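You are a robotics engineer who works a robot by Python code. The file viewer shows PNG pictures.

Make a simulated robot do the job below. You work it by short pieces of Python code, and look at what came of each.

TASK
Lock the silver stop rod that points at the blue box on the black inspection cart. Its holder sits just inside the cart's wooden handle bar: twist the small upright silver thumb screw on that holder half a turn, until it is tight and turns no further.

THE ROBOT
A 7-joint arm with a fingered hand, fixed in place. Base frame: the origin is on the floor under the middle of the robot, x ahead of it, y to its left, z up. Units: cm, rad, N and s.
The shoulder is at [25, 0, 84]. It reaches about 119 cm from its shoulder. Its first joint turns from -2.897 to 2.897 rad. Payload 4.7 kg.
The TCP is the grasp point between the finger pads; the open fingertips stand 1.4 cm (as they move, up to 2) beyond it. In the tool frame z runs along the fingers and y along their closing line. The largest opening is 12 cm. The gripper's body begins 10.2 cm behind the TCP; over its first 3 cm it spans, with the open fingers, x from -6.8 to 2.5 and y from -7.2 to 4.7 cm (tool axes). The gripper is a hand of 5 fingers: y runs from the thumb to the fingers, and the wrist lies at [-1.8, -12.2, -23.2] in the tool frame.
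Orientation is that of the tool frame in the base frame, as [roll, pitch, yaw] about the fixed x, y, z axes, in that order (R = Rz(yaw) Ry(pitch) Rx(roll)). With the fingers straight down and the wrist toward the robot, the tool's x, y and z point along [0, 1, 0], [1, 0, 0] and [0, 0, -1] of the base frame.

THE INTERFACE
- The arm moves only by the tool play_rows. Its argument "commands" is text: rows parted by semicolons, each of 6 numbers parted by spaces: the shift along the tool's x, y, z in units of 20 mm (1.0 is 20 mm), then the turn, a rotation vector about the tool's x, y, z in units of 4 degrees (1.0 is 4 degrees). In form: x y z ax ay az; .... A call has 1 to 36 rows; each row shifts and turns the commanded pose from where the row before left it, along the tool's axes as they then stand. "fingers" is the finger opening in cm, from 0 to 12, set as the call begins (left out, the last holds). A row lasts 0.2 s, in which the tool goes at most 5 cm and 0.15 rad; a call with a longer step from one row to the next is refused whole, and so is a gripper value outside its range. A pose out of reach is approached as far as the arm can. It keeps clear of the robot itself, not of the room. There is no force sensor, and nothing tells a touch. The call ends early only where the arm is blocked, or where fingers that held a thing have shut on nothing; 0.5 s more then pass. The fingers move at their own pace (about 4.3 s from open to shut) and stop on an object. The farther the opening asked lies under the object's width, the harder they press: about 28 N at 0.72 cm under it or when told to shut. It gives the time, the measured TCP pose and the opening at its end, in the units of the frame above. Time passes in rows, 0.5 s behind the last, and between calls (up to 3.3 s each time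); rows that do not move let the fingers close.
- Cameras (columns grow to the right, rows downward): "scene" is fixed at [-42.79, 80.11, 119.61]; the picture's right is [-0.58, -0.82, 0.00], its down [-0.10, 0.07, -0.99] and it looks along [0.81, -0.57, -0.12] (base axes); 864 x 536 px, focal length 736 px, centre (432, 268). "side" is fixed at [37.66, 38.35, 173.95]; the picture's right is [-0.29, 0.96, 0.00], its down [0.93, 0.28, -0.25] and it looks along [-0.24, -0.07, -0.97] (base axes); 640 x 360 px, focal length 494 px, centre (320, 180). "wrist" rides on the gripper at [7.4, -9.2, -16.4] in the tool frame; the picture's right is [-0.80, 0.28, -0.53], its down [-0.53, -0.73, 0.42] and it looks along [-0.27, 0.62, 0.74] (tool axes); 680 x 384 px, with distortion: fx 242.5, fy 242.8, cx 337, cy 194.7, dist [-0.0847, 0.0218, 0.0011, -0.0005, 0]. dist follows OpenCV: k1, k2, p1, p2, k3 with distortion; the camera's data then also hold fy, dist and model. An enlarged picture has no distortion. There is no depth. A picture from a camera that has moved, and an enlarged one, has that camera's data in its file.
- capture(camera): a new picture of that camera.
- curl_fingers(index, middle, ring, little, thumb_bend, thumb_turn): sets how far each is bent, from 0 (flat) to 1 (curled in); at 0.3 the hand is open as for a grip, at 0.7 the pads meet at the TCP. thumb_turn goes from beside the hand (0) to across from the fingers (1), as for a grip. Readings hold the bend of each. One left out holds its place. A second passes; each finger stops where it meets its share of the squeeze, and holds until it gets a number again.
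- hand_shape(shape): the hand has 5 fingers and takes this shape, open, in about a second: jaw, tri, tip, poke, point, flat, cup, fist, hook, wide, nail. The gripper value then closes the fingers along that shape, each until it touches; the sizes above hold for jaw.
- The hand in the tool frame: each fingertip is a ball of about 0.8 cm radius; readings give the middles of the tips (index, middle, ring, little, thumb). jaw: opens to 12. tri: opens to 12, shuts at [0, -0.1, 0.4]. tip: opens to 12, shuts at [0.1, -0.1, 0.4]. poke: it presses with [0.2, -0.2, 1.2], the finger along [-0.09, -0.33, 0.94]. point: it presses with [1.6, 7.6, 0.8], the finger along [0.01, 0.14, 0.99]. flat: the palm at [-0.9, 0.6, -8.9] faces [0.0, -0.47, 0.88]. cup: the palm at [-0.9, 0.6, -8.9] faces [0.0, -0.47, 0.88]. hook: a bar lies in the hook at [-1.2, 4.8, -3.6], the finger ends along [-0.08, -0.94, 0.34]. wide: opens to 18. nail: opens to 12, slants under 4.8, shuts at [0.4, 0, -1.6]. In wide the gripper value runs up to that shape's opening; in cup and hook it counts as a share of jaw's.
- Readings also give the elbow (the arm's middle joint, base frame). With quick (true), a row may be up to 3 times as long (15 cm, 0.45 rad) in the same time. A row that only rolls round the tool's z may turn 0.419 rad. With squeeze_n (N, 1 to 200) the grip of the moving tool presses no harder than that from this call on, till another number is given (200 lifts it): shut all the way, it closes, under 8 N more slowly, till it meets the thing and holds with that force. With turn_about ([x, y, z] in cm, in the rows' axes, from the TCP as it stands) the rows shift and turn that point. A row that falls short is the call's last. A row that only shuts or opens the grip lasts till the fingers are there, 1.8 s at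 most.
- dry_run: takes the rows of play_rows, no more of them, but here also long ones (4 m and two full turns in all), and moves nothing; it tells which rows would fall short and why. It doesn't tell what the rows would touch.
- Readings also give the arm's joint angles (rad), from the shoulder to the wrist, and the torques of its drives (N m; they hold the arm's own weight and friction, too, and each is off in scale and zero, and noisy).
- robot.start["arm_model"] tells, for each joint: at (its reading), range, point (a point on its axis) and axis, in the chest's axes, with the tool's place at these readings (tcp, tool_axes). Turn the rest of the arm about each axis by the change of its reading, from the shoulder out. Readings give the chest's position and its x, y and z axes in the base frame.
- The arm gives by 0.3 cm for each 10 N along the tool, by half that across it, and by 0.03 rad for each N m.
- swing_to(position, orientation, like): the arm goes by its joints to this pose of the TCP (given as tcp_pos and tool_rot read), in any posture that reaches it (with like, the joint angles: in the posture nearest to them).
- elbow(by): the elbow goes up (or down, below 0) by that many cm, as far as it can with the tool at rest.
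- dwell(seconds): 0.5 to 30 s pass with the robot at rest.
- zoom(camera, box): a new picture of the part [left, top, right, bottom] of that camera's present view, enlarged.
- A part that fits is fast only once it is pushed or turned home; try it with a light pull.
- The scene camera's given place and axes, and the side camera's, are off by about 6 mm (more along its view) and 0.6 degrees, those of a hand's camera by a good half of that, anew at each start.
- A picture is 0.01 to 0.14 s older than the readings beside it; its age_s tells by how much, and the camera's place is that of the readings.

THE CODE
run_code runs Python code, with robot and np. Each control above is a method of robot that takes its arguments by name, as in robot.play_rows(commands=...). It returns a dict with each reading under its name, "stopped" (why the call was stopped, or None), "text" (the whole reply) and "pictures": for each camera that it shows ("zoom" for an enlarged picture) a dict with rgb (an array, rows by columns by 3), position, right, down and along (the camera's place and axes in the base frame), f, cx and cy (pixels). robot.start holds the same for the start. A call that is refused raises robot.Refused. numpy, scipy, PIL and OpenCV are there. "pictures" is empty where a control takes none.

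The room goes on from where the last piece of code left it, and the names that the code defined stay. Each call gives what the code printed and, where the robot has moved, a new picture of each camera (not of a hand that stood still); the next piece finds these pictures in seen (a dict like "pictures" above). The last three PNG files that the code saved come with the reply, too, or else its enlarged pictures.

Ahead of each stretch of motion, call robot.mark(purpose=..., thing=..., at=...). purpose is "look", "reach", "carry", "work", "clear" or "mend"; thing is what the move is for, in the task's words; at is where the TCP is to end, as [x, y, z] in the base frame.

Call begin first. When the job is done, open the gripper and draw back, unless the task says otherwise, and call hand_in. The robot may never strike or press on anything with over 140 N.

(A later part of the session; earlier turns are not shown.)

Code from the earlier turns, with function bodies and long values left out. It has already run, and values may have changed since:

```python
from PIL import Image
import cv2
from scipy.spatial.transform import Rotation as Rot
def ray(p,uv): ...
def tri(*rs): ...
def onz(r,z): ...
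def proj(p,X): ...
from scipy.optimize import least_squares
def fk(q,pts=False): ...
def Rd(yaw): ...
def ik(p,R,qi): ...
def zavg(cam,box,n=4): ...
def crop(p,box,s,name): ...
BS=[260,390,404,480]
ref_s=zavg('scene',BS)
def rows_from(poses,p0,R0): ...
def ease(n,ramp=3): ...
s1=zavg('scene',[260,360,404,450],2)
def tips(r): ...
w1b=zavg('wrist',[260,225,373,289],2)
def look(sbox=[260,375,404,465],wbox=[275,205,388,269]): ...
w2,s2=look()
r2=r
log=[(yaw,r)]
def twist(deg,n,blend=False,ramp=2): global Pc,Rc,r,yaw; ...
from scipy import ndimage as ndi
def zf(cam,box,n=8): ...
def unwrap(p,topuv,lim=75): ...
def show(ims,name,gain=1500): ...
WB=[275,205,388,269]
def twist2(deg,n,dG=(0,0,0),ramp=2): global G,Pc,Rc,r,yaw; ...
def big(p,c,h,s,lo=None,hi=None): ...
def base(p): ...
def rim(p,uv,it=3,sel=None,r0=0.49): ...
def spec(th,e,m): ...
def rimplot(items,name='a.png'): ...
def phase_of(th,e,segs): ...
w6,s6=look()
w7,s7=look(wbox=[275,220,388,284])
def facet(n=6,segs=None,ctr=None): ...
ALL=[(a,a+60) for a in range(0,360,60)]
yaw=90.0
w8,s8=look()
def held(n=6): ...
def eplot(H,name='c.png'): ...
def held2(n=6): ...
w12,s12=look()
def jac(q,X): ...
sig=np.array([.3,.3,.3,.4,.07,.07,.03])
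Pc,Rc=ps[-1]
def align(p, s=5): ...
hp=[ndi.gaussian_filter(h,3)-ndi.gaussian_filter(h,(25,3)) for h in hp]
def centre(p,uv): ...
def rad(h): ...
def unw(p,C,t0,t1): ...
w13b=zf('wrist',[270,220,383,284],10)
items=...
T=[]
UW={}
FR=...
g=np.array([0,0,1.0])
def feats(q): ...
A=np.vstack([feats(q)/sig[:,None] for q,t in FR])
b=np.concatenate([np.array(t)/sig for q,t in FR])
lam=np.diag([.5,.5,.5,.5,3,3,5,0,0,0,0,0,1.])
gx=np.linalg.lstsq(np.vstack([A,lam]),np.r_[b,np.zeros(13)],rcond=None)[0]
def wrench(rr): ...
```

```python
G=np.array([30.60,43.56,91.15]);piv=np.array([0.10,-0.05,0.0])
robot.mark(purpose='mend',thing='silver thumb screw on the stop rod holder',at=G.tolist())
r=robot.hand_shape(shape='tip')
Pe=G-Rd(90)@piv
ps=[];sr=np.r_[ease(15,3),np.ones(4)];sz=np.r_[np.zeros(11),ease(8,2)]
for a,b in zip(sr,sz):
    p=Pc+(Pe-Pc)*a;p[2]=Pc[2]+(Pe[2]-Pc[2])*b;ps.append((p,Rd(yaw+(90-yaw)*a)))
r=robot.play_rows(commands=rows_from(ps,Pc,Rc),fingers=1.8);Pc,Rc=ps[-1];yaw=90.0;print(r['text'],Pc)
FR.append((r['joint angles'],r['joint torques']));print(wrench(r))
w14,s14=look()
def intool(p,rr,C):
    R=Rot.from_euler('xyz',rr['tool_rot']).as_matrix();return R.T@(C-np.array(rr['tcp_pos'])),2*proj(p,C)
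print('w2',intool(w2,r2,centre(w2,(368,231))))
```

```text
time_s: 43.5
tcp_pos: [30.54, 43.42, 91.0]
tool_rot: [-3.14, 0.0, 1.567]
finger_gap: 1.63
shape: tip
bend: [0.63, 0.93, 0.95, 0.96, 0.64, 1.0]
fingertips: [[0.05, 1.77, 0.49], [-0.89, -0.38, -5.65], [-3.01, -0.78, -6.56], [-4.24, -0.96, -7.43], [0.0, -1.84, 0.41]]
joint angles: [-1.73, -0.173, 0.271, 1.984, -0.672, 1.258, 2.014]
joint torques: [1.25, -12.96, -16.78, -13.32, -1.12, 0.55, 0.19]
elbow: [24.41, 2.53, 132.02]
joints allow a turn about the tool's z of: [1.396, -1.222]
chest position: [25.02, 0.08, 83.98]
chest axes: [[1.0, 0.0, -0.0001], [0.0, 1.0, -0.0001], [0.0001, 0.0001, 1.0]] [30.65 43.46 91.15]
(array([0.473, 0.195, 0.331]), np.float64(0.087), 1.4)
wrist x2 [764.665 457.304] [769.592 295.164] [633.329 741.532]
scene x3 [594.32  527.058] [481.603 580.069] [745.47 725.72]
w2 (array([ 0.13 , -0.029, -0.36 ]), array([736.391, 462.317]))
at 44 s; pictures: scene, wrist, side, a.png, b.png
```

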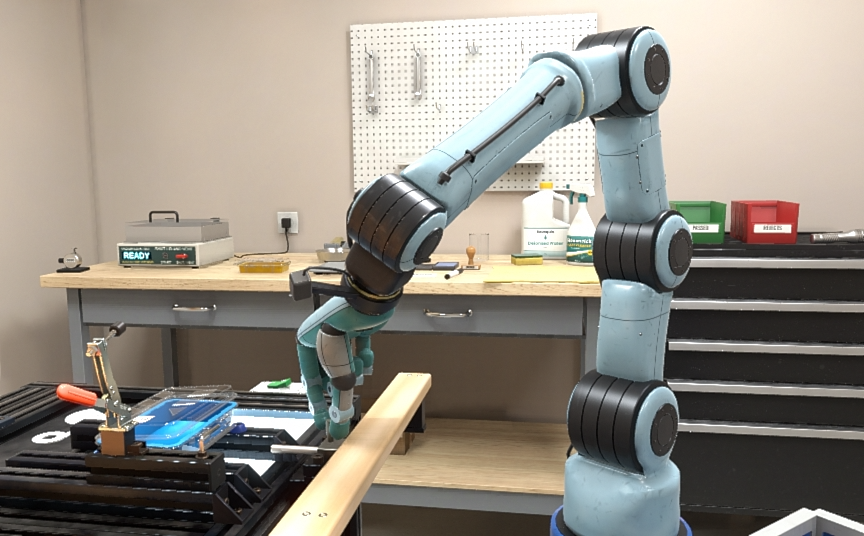

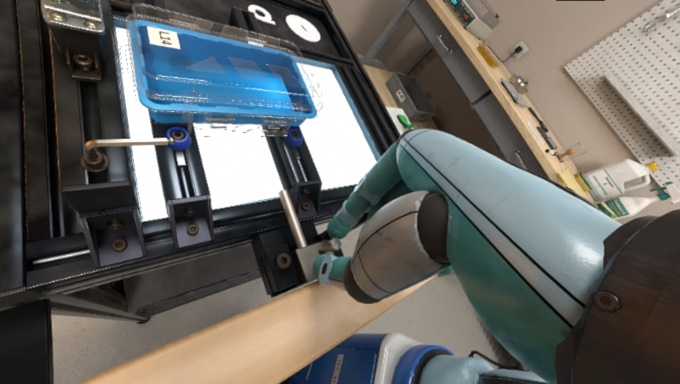

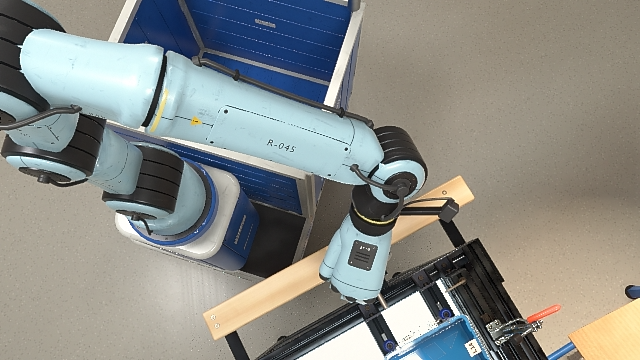

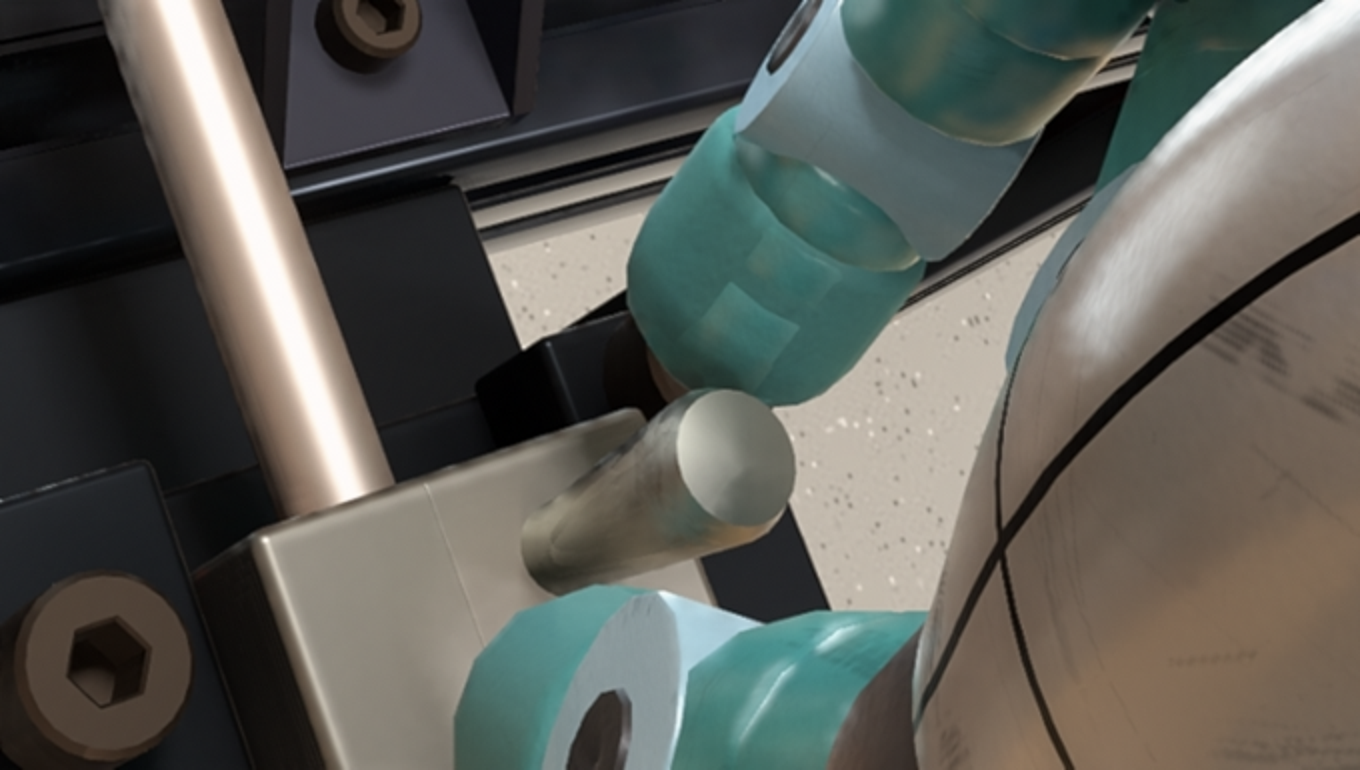

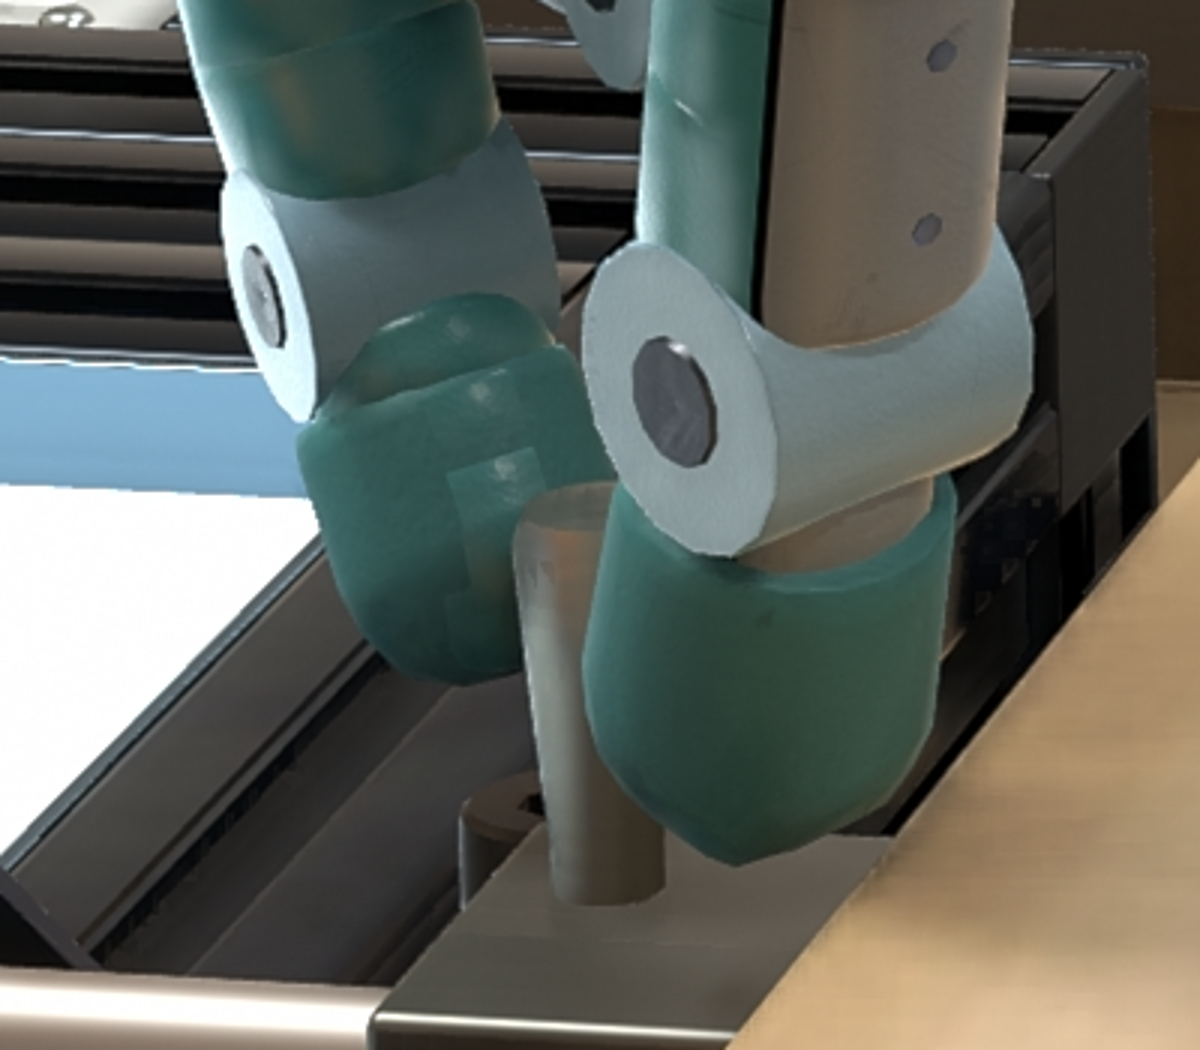

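```python
KC=centre(w14,(368.2,229));print(intool(w14,r,KC));_=facet(6,segs=ALL)
def held3(n=6):
    p=zf('wrist',WB,3);C=onz(ray(p,(370,233)),91.47)
    segs=[(yaw-25,yaw+30),(yaw+185,yaw+250)]
    th=np.radians(np.concatenate([np.arange(a,b,2) for a,b in segs]));best=None
    for dx in np.arange(-.3,.301,.012):
        for dy in np.arange(-.3,.301,.012):
            v=[]
            for rr in (0.46,0.49):
                d=np.c_[C[0]+dx+rr*np.cos(th),C[1]+dy+rr*np.sin(th),0*th+C[2]]-p['position'];z=d@p['along']
                uv=[p['cy']+p['f']*(d@p['down'])/z-.5,p['cx']+p['f']*(d@p['right'])/z-.5]
                v.append(np.array([ndi.map_coordinates(p['fl'][...,c],uv,order=1) for c in range(3)]))
            s=np.sqrt(np.linalg.norm(v[0]-v[1],axis=0)).sum()
            if best is None or s>best[0]: best=(s,dx,dy)
    C[:2]+=best[1:];print('centre px',2*proj(p,C),'wrench',wrench(r))
    return facet(n,segs=segs,ctr=C),p
G=G+Rc@np.array([-0.06,0.03,0])
robot.mark(purpose='work',thing='silver thumb screw on the stop rod holder',at=G.tolist())
ps=[(G-Rc@piv,Rc)]*4
r=robot.play_rows(commands=rows_from(ps,Pc,Rc),fingers=0);Pc,Rc=ps[-1];print(r['text'],Pc)
H={};PI={}
H[90],PI[90]=held3()
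twist2(14,5)
H[76],PI[76]=held3()
def strip():
    ims=[big(p,(355,235),130,2,0,220) for p in list(PI.values())[-3:]];Image.fromarray(np.hstack(ims)).save('a.png');eplot(H)
strip()
```

```text
(array([ 0.32 , -0.101, -0.47 ]), array([737.071, 457.521]))
yaw 90.0 knob turned mod 15: [14.036 14.111 14.13  14.768 14.247 14.357] -> 14.2 amp 1.47
time_s: 46.1
tcp_pos: [30.57, 43.39, 90.96]
tool_rot: [-3.141, 0.0, 1.565]
finger_gap: 0.5
shape: tip
bend: [0.69, 1.0, 1.0, 1.0, 0.68, 1.0]
fingertips: [[0.09, 0.99, 0.51], [-1.01, -0.36, -7.01], [-2.98, -0.49, -7.84], [-4.43, -0.68, -8.41], [-0.02, -1.02, 0.39]]
joint angles: [-1.73, -0.173, 0.272, 1.984, -0.674, 1.258, 2.014]
joint torques: [1.22, -15.26, -18.25, -15.9, -1.5, 0.61, 0.16]
elbow: [24.41, 2.53, 132.02]
joints allow a turn about the tool's z of: [1.396, -1.222]
chest position: [25.02, 0.08, 83.98]
chest axes: [[1.0, 0.0, -0.0001], [0.0, 1.0, -0.0001], [0.0001, 0.0001, 1.0]] [30.68 43.4  91.15]
centre px [731.096 462.431] wrench (array([ 0.47 , -0.385, -4.131]), np.float64(0.007), 2.6)
yaw 90.0 knob turned mod 15: [13.76  14.175 14.308 14.048 14.394 14.674] -> 14.3 amp 1.45
time_s: 47.8
tcp_pos: [30.58, 43.44, 90.98]
tool_rot: [3.136, -0.003, 1.329]
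finger_gap: 0.52
shape: tip
bend: [0.69, 1.0, 1.0, 1.0, 0.68, 1.0]
fingertips: [[0.2, 0.88, 0.41], [-1.01, -0.36, -7.01], [-2.98, -0.49, -7.84], [-4.43, -0.68, -8.41], [-0.26, -1.02, 0.27]]
joint angles: [-1.723, -0.113, 0.271, 1.922, -0.607, 1.382, 2.182]
joint torques: [1.54, -18.07, -19.37, -15.9, -1.38, 1.34, 0.15]
elbow: [24.2, 5.11, 131.81]
joints allow a turn about the tool's z of: [1.222, -1.396]
chest position: [25.02, 0.09, 83.98]
chest axes: [[1.0, 0.0, -0.0001], [0.0, 1.0, -0.0002], [0.0001, 0.0002, 1.0]] 
cmd [30.654 43.391 91.15 ] 1.3264502315156905
centre px [735.356 469.679] wrench (array([-1.079, -0.407, -6.052]), np.float64(0.063), 3.1)
yaw 76.0 knob turned mod 15: [14.55  14.19  14.757 13.969 14.291 13.312] -> 14.2 amp 1.46
at 48 s; pictures: scene, wrist, side, a.png, c.png
```

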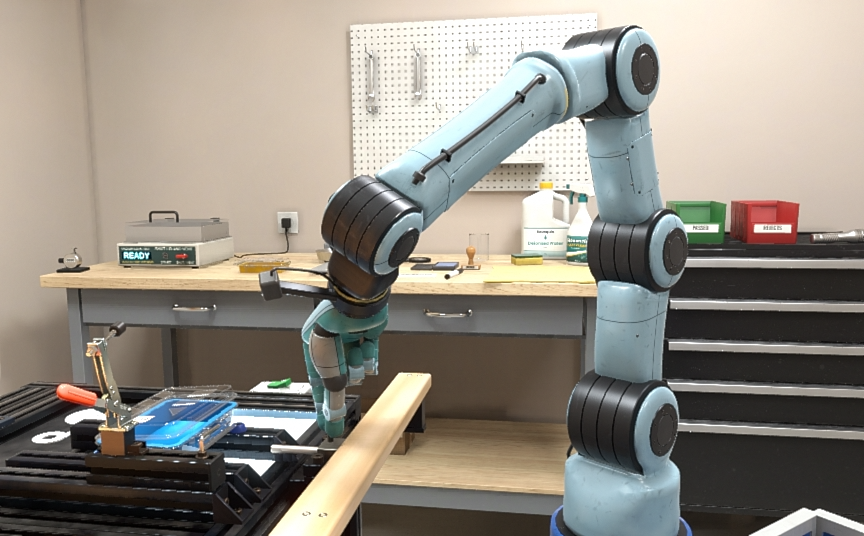

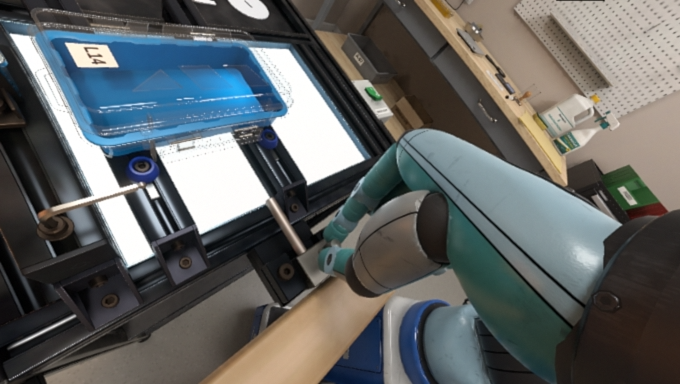

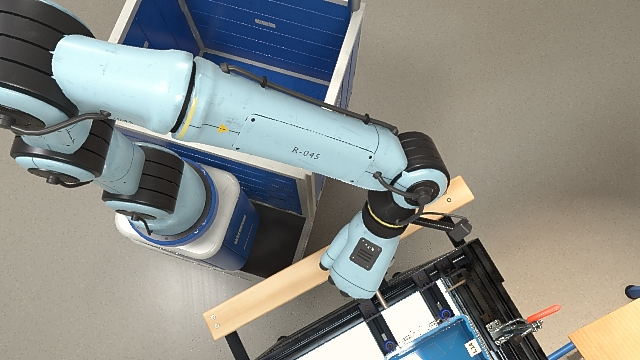

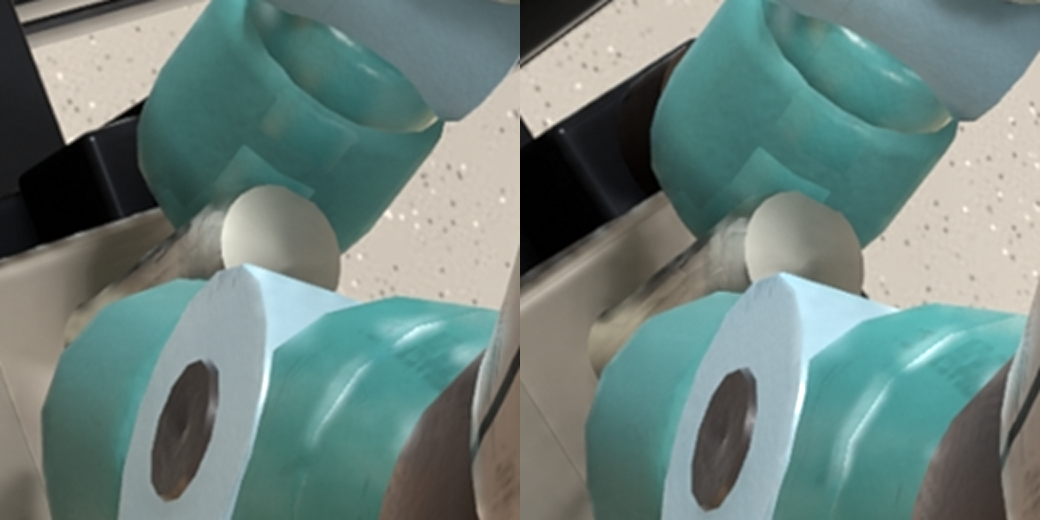

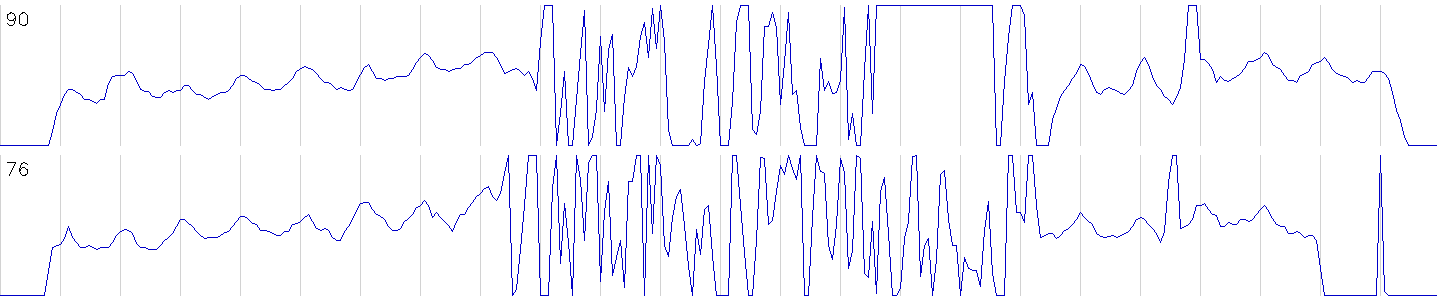

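```python
twist2(10,4)
H[66],PI[66]=held3()
strip()
```

```text
time_s: 48.9
tcp_pos: [30.56, 43.39, 90.97]
tool_rot: [3.14, -0.005, 1.156]
finger_gap: 0.47
shape: tip
bend: [0.69, 1.0, 1.0, 1.0, 0.68, 1.0]
fingertips: [[0.13, 0.92, 0.44], [-1.01, -0.36, -7.01], [-2.98, -0.49, -7.84], [-4.43, -0.68, -8.41], [-0.26, -1.02, 0.27]]
joint angles: [-1.709, -0.073, 0.269, 1.878, -0.546, 1.461, 2.297]
joint torques: [0.79, -18.49, -18.96, -13.9, -0.47, 1.56, 0.1]
elbow: [24.28, 7.04, 131.42]
joints allow a turn about the tool's z of: [1.047, -1.571]
chest position: [25.03, 0.09, 83.98]
chest axes: [[1.0, 0.0, -0.0002], [0.0, 1.0, -0.0003], [0.0002, 0.0003, 1.0]] 
cmd [30.635 43.388 91.15 ] 1.1519173063162575
centre px [730.969 466.771] wrench (array([-3.033, -1.655, -3.979]), np.float64(0.155), 2.2)
yaw 66.0 knob turned mod 15: [13.189 13.768 13.948 13.031 14.343 14.49 ] -> 13.6 amp 1.63
at 49 s; pictures: scene, wrist, side, a.png, c.png
```

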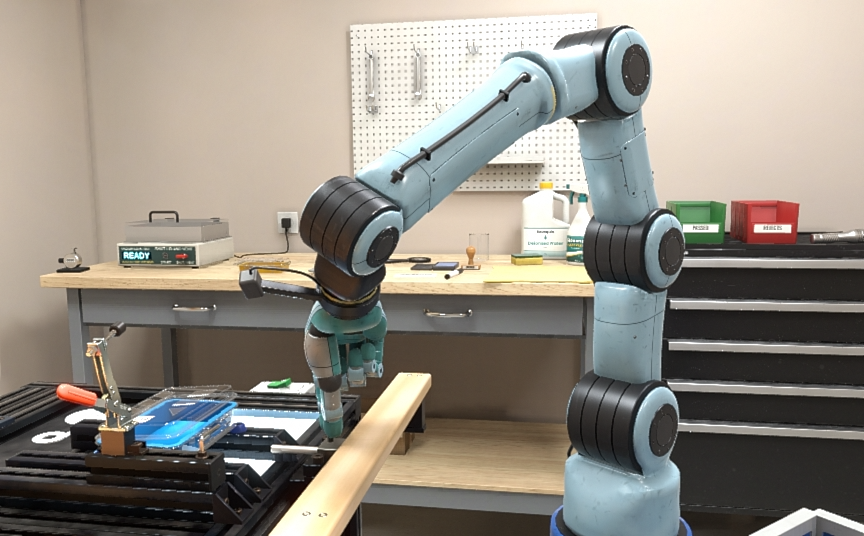

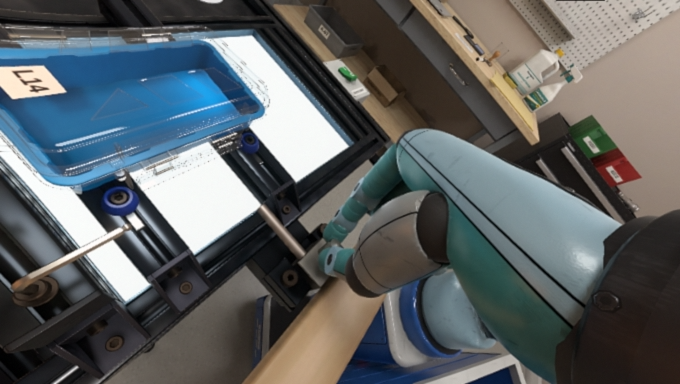

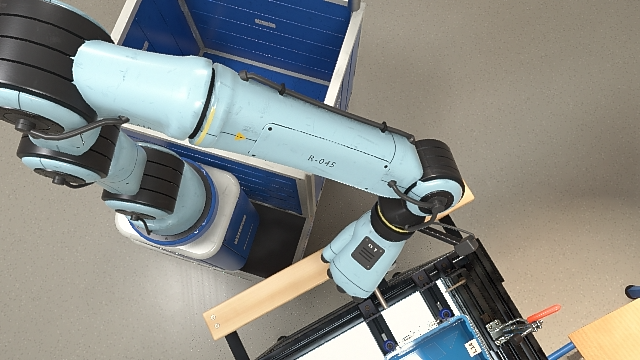

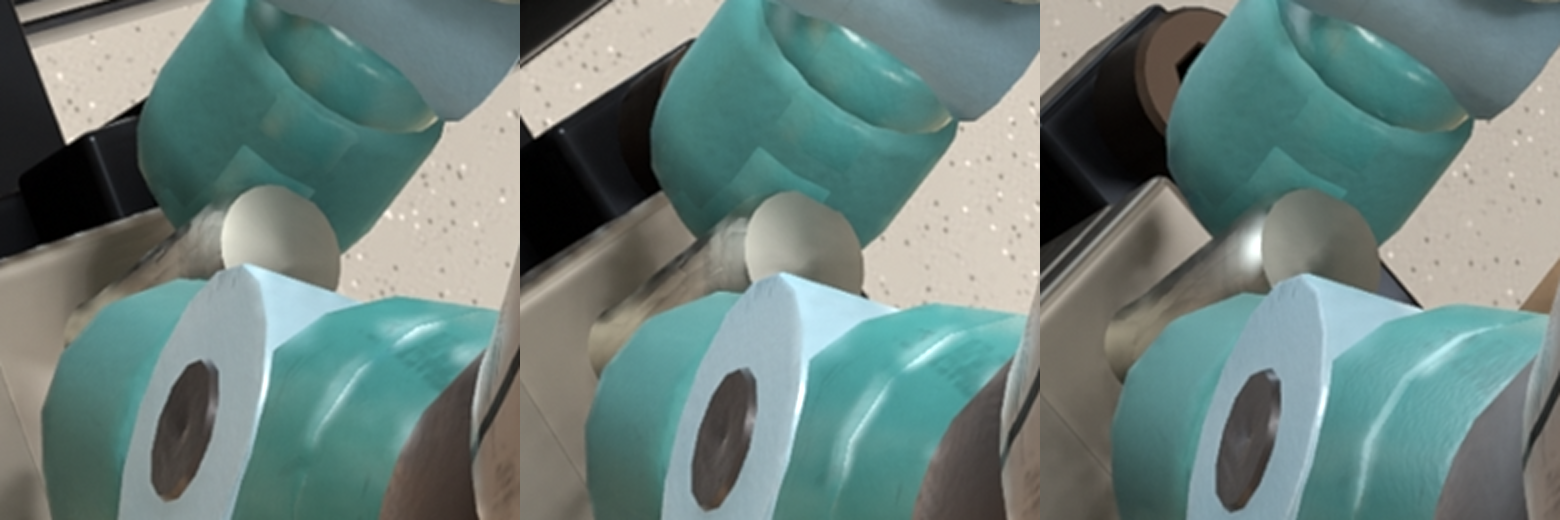

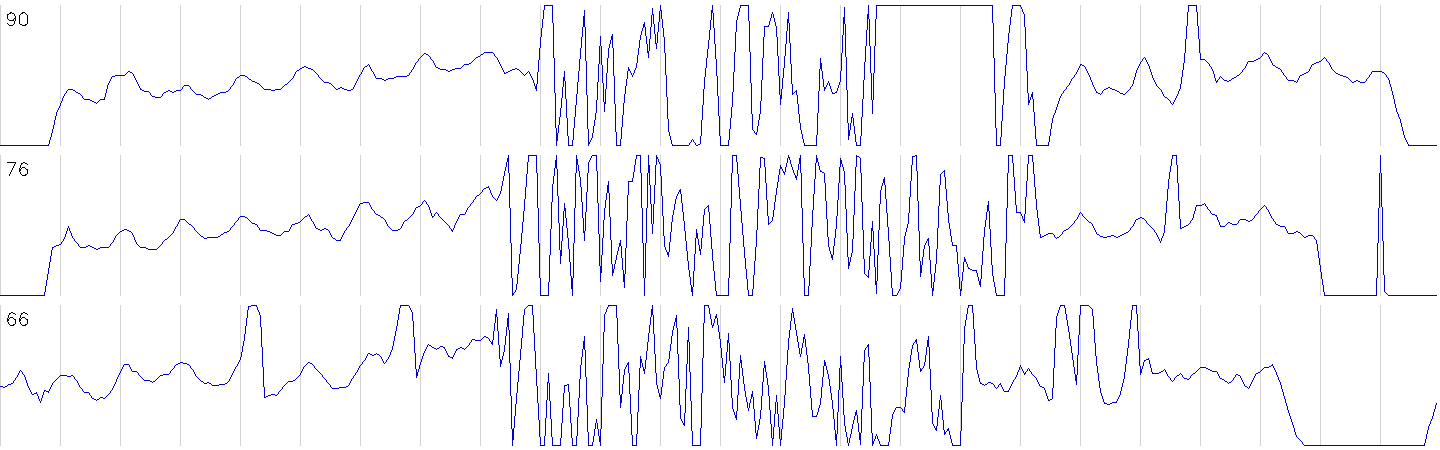

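```python
twist2(10,4)
H[56],PI[56]=held3()
strip()
```

```text
time_s: 50.2
tcp_pos: [30.59, 43.41, 90.98]
tool_rot: [-3.14, -0.005, 0.981]
finger_gap: 0.44
shape: tip
bend: [0.69, 1.0, 1.0, 1.0, 0.68, 1.0]
fingertips: [[0.16, 0.83, 0.45], [-1.01, -0.36, -7.01], [-2.98, -0.49, -7.84], [-4.43, -0.68, -8.41], [-0.35, -1.09, 0.4]]
joint angles: [-1.684, -0.035, 0.265, 1.834, -0.478, 1.531, 2.409]
joint torques: [0.55, -21.07, -19.98, -14.92, -0.53, 1.72, 0.18]
elbow: [23.78, 8.69, 131.17]
joints allow a turn about the tool's z of: [0.873, -1.745]
chest position: [25.03, 0.09, 83.98]
chest axes: [[1.0, 0.0, -0.0002], [0.0, 1.0, -0.0003], [0.0002, 0.0003, 1.0]] 
cmd [30.616 43.389 91.15 ] 0.9773843811168246
centre px [735.212 471.961] wrench (array([-2.745, -1.863, -6.302]), np.float64(0.208), 3.4)
yaw 56.0 knob turned mod 15: [14.94  14.983 14.721 14.925  0.517 14.831] -> 15.0 amp 1.34
at 50 s; pictures: scene, wrist, side, a.png, c.png
```

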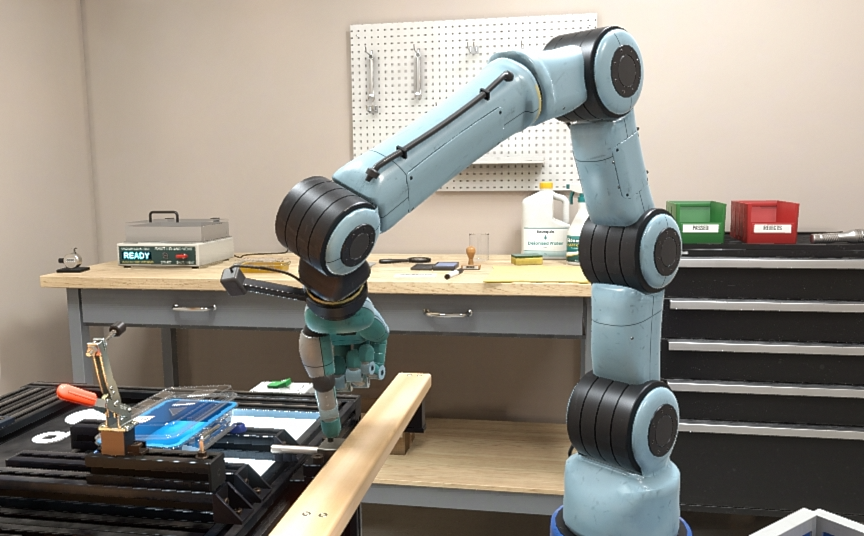

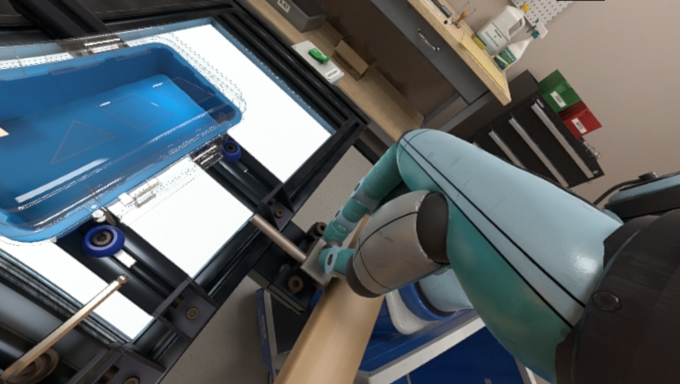

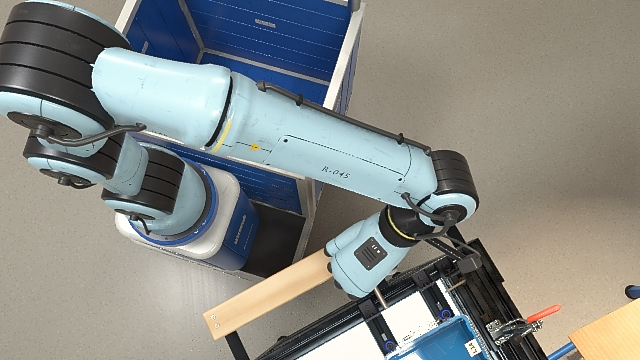

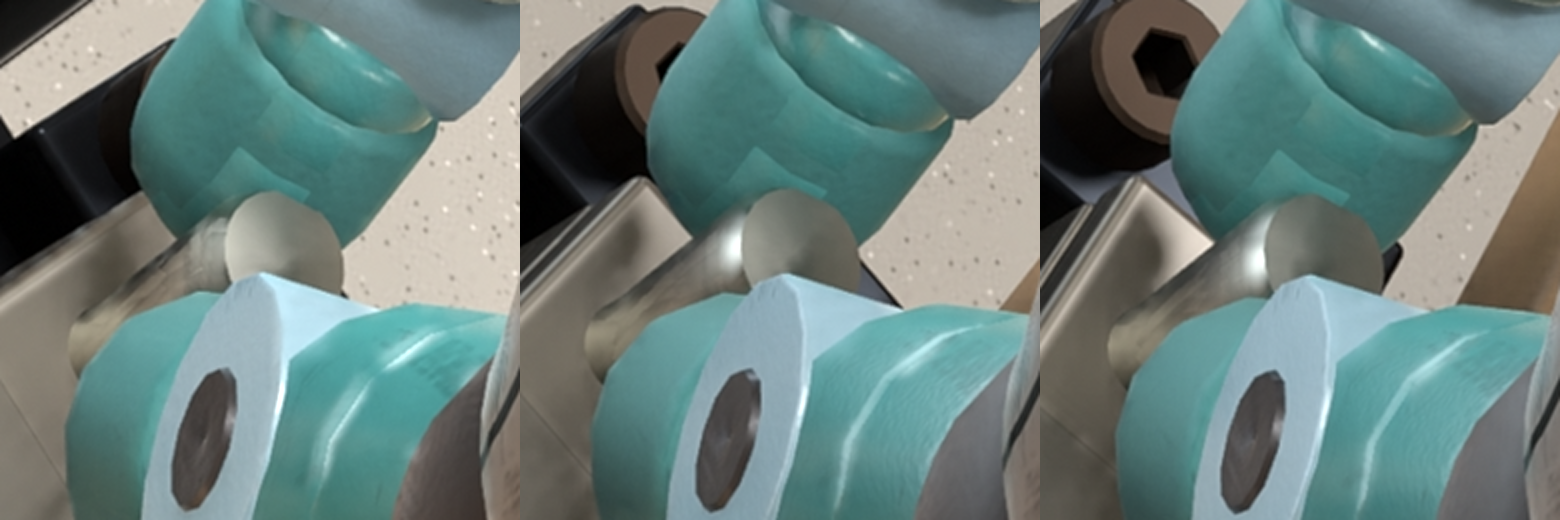

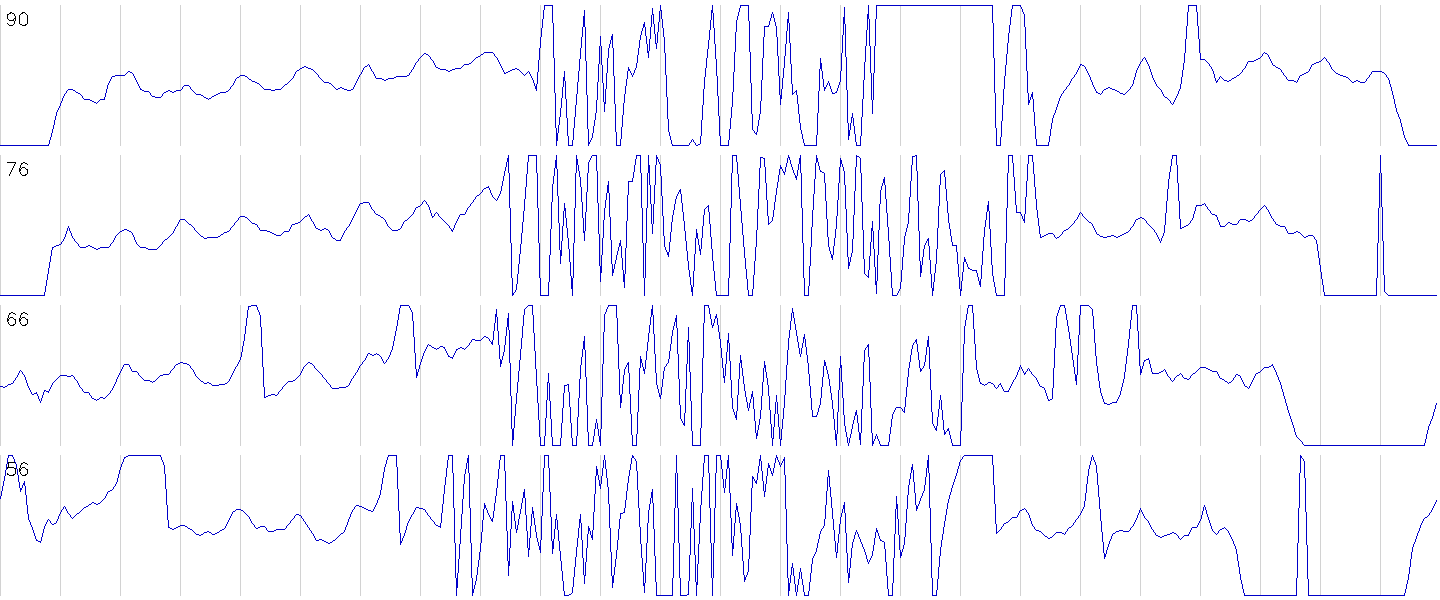

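```python
twist2(14,2,tuple(Rc@np.array([0.02,0.02,0.1])),ramp=1)
H[42],PI[42]=held3()
strip()
```

```text
time_s: 51.1
tcp_pos: [30.63, 43.27, 91.03]
tool_rot: [3.142, 0.002, 0.733]
finger_gap: 0.45
shape: tip
bend: [0.69, 1.0, 1.0, 1.0, 0.68, 1.0]
fingertips: [[0.16, 0.83, 0.45], [-1.01, -0.36, -7.01], [-2.98, -0.49, -7.84], [-4.43, -0.68, -8.41], [-0.19, -1.16, 0.23]]
joint angles: [-1.649, 0.016, 0.26, 1.778, -0.375, 1.621, 2.569]
joint torques: [2.59, -20.97, -20.87, -15.27, -1.54, 0.88, 0.42]
elbow: [24.19, 10.94, 130.83]
joints allow a turn about the tool's z of: [0.524, -1.92]
chest position: [25.01, 0.08, 83.98]
chest axes: [[1.0, 0.0, 0.0], [0.0, 1.0, -0.0001], [0.0, 0.0001, 1.0]] 
cmd [30.617 43.401 91.05 ] 0.7330382858376184
centre px [715.745 468.47 ] wrench (array([ 3.382, -1.138, -4.199]), np.float64(0.196), 2.3)
yaw 42.0 knob turned mod 15: [4.791 5.178 3.418 5.355 4.386 5.04 ] -> 4.9 amp 1.6
at 51 s; pictures: scene, wrist, side, a.png, c.png
```

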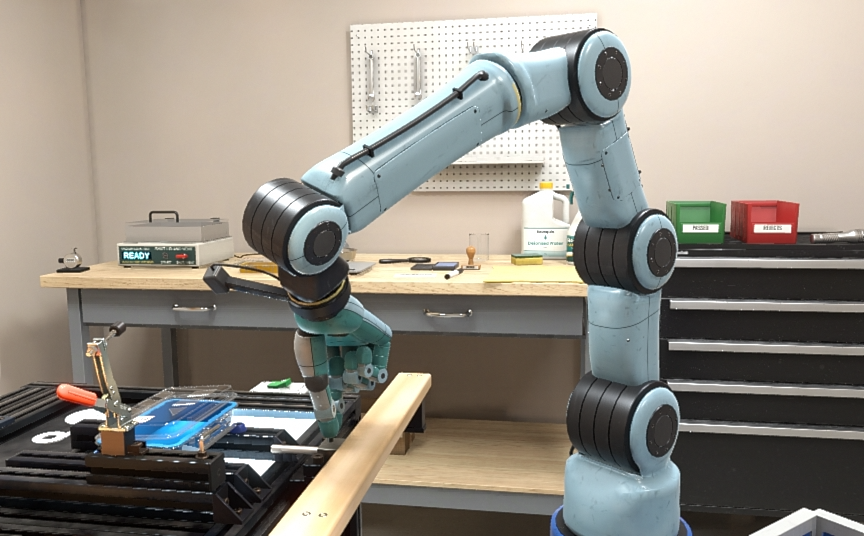

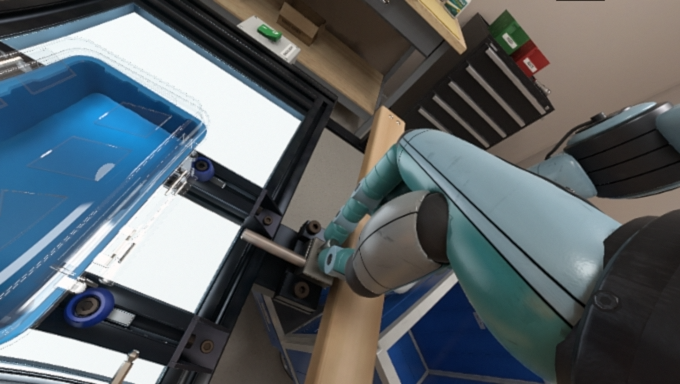

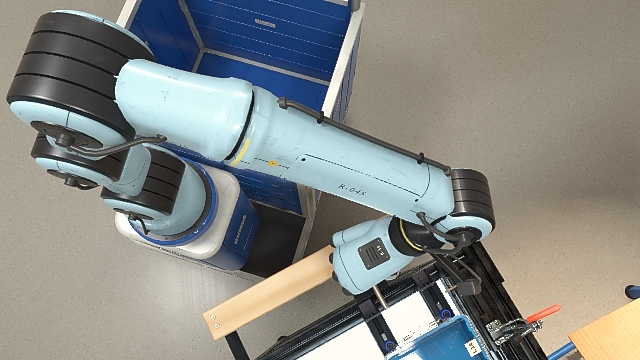

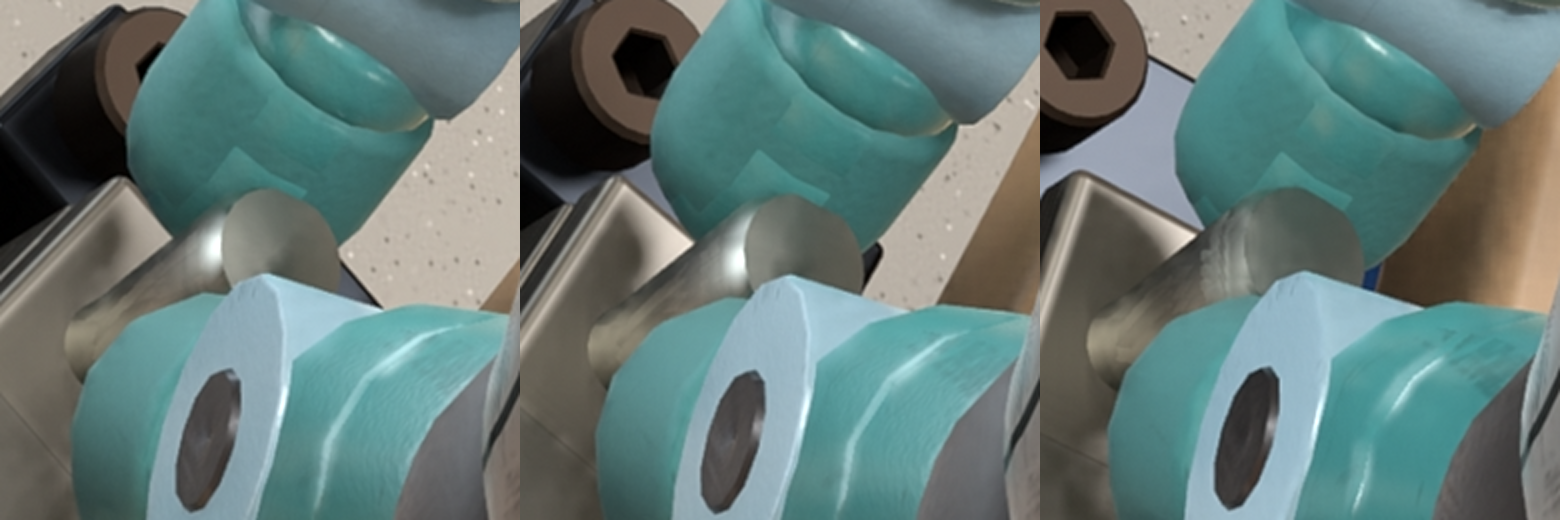

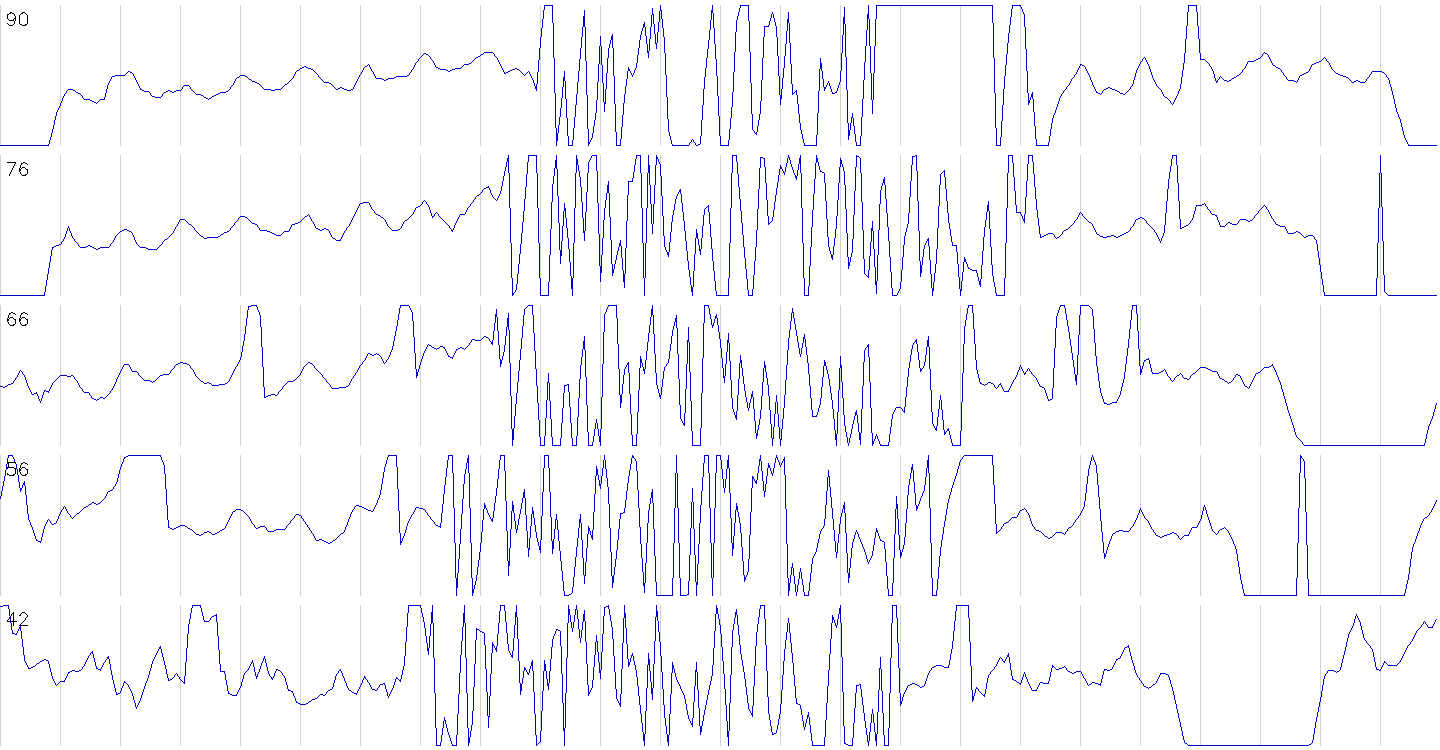

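```python
def twist3(degs,dtool=(0,0,0)):
    global Pc,Rc,yaw,r,G
    G=G+Rc@np.array(dtool,float);ps=[]
    for d in degs:
        yaw-=d;R=Rd(yaw);ps.append((G-R@piv,R))
    r=robot.play_rows(commands=rows_from(ps,Pc,Rc),quick=True);Pc,Rc=ps[-1];log.append((yaw,r));print(r['text'],'\ncmd',Pc,np.radians(yaw))
twist3([4,11,11],(0.08,0,0.03))
H[16],PI[16]=held3()
strip()
```

```text
time_s: 52.2
tcp_pos: [30.14, 43.22, 91.08]
tool_rot: [3.136, 0.003, 0.283]
finger_gap: 0.45
shape: tip
bend: [0.69, 1.0, 1.0, 1.0, 0.68, 1.0]
fingertips: [[0.08, 0.88, 0.47], [-1.01, -0.36, -7.01], [-2.98, -0.49, -7.84], [-4.43, -0.68, -8.41], [-0.18, -1.02, 0.2]]
joint angles: [-1.569, 0.084, 0.253, 1.7, -0.171, 1.733, 2.882]
joint torques: [7.25, -22.62, -21.27, -16.2, -3.72, 0.44, 0.77]
elbow: [24.81, 14.27, 129.61]
joints allow a turn about the tool's z of: [0.175, -2.443]
chest position: [24.99, 0.08, 83.99]
chest axes: [[1.0, 0.0003, 0.0003], [-0.0003, 1.0, 0.0], [-0.0003, 0.0, 1.0]] 
cmd [30.635 43.483 91.02 ] 0.2792526803190927
centre px [740.4   520.261] wrench (array([13.252, -1.739, -3.404]), np.float64(0.124), 3.0)
yaw 16.0 knob turned mod 15: [14.123 14.817 14.193 12.879  5.134  1.42 ] -> 13.1 amp 2.53
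at 52 s; pictures: scene, wrist, side, a.png, c.png
```

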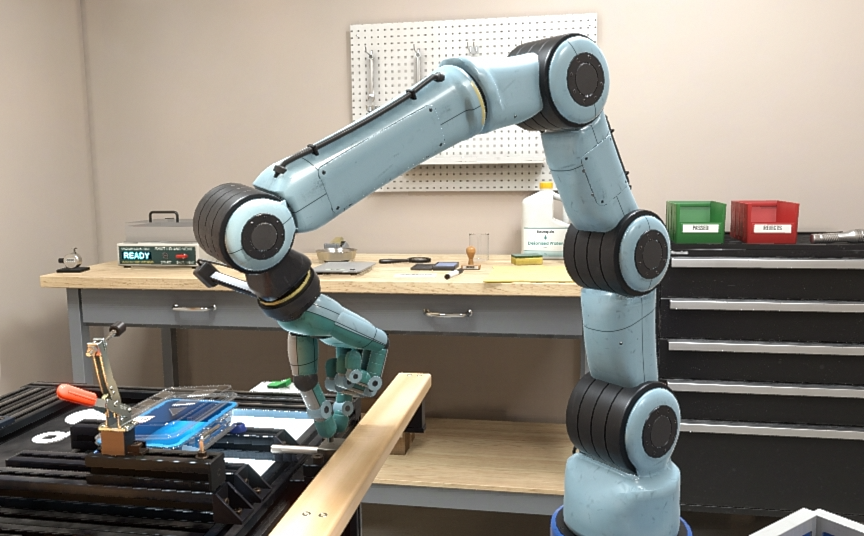

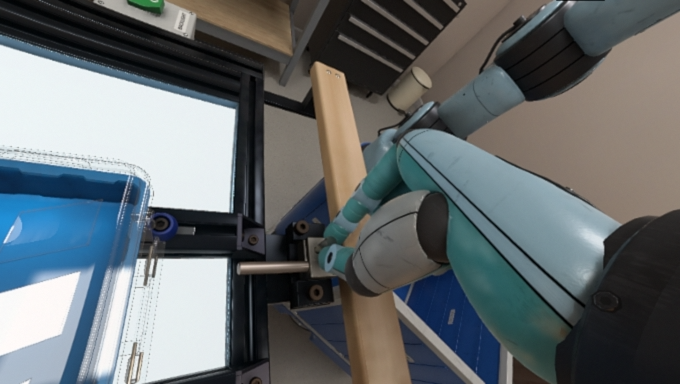

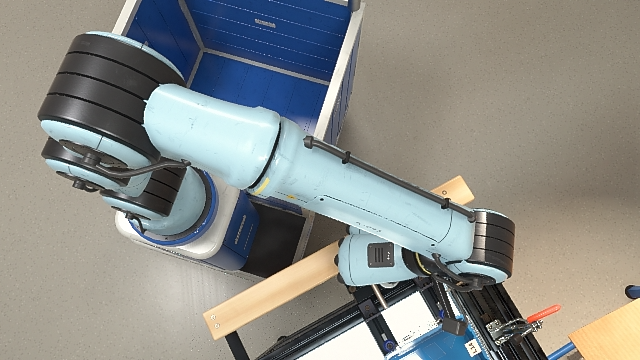

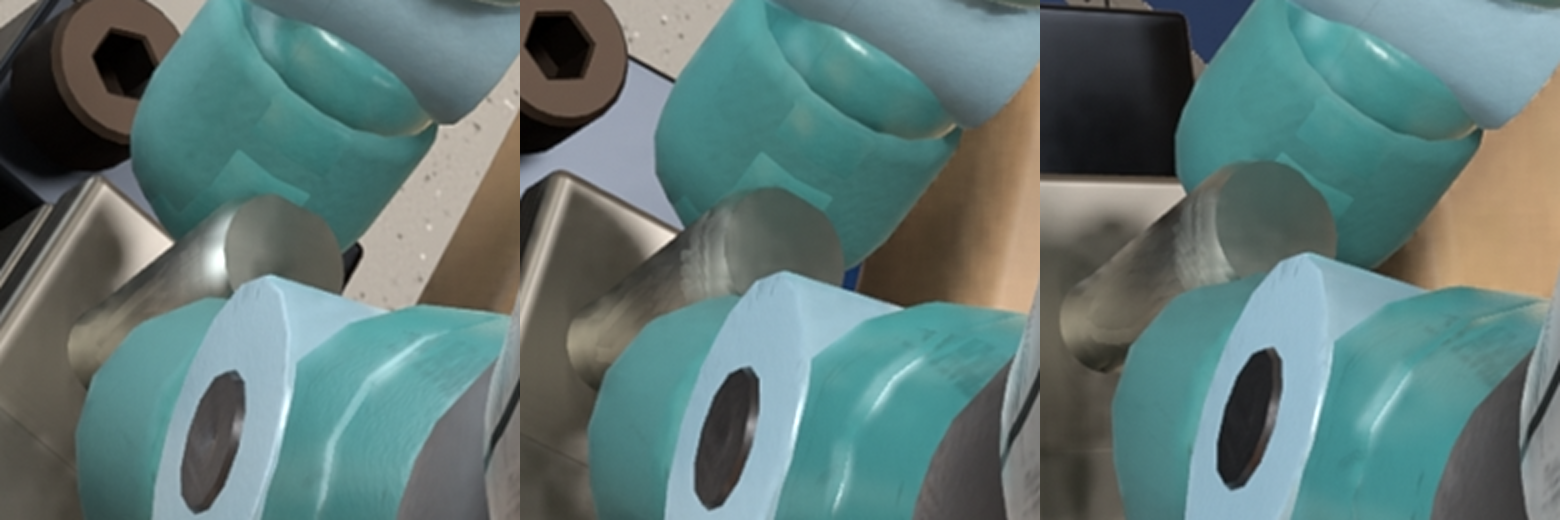

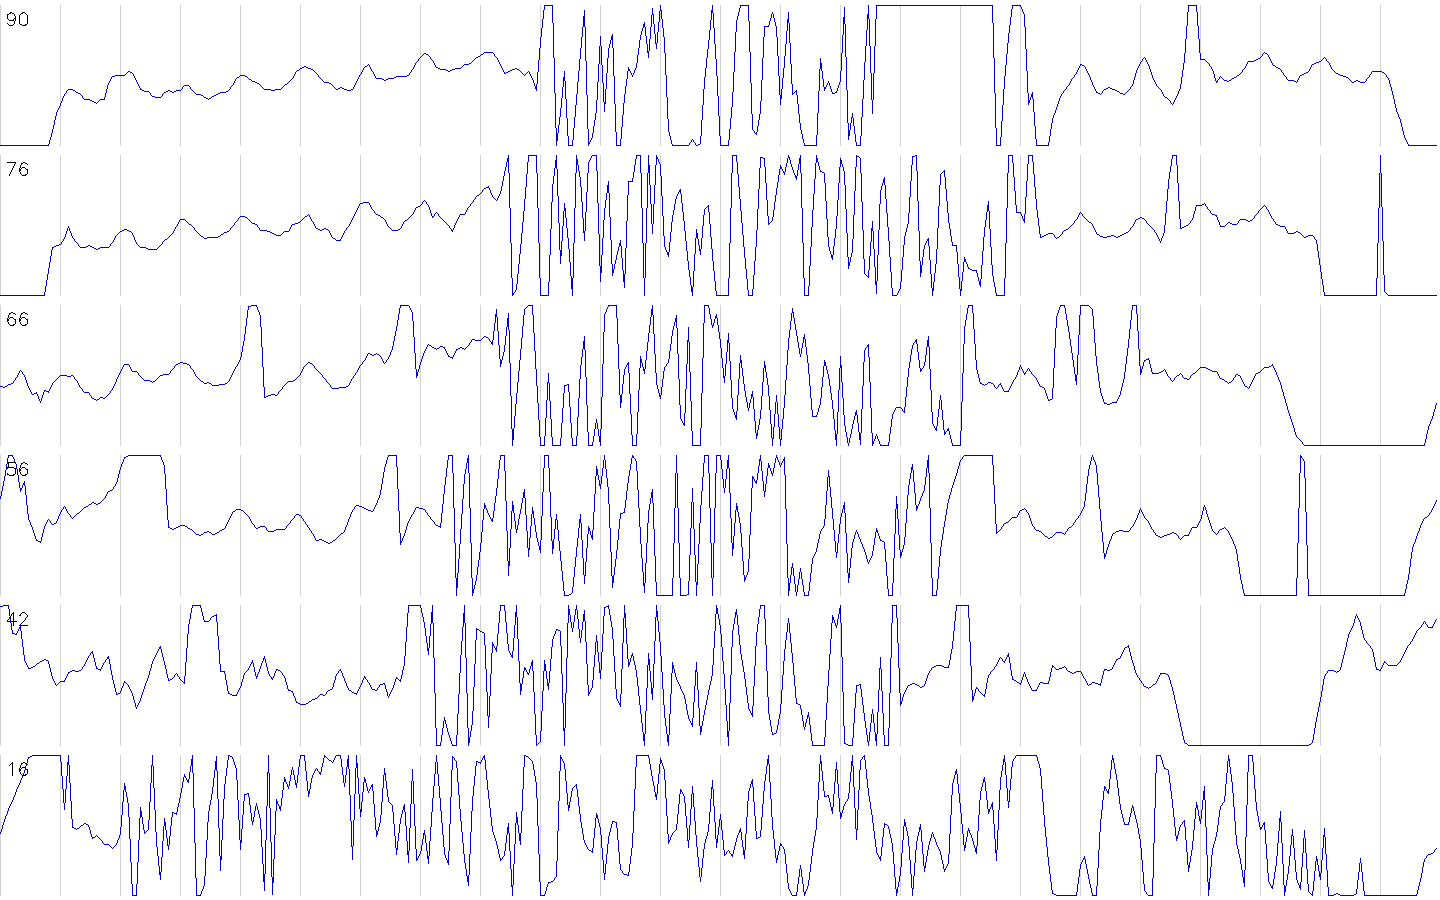

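```python
KC=centre(PI[16],(225+(1276-1040)/2,105+229/2));print(2*proj(PI[16],KC))
H[16]=facet(8,segs=[(yaw-25,yaw+30),(yaw+30,yaw+70),(yaw+175,yaw+230),(yaw+230,yaw+285),(yaw+285,yaw+330)])
eplot({k:H[k] for k in (56,42,16)})
```

```text
[686.591 438.954]
yaw 16.0 knob turned mod 15: [4.699 6.926 5.191 4.598 5.814 5.35  7.4   6.41 ] -> 6.0 amp 0.88
at 52 s; pictures: c.png
```

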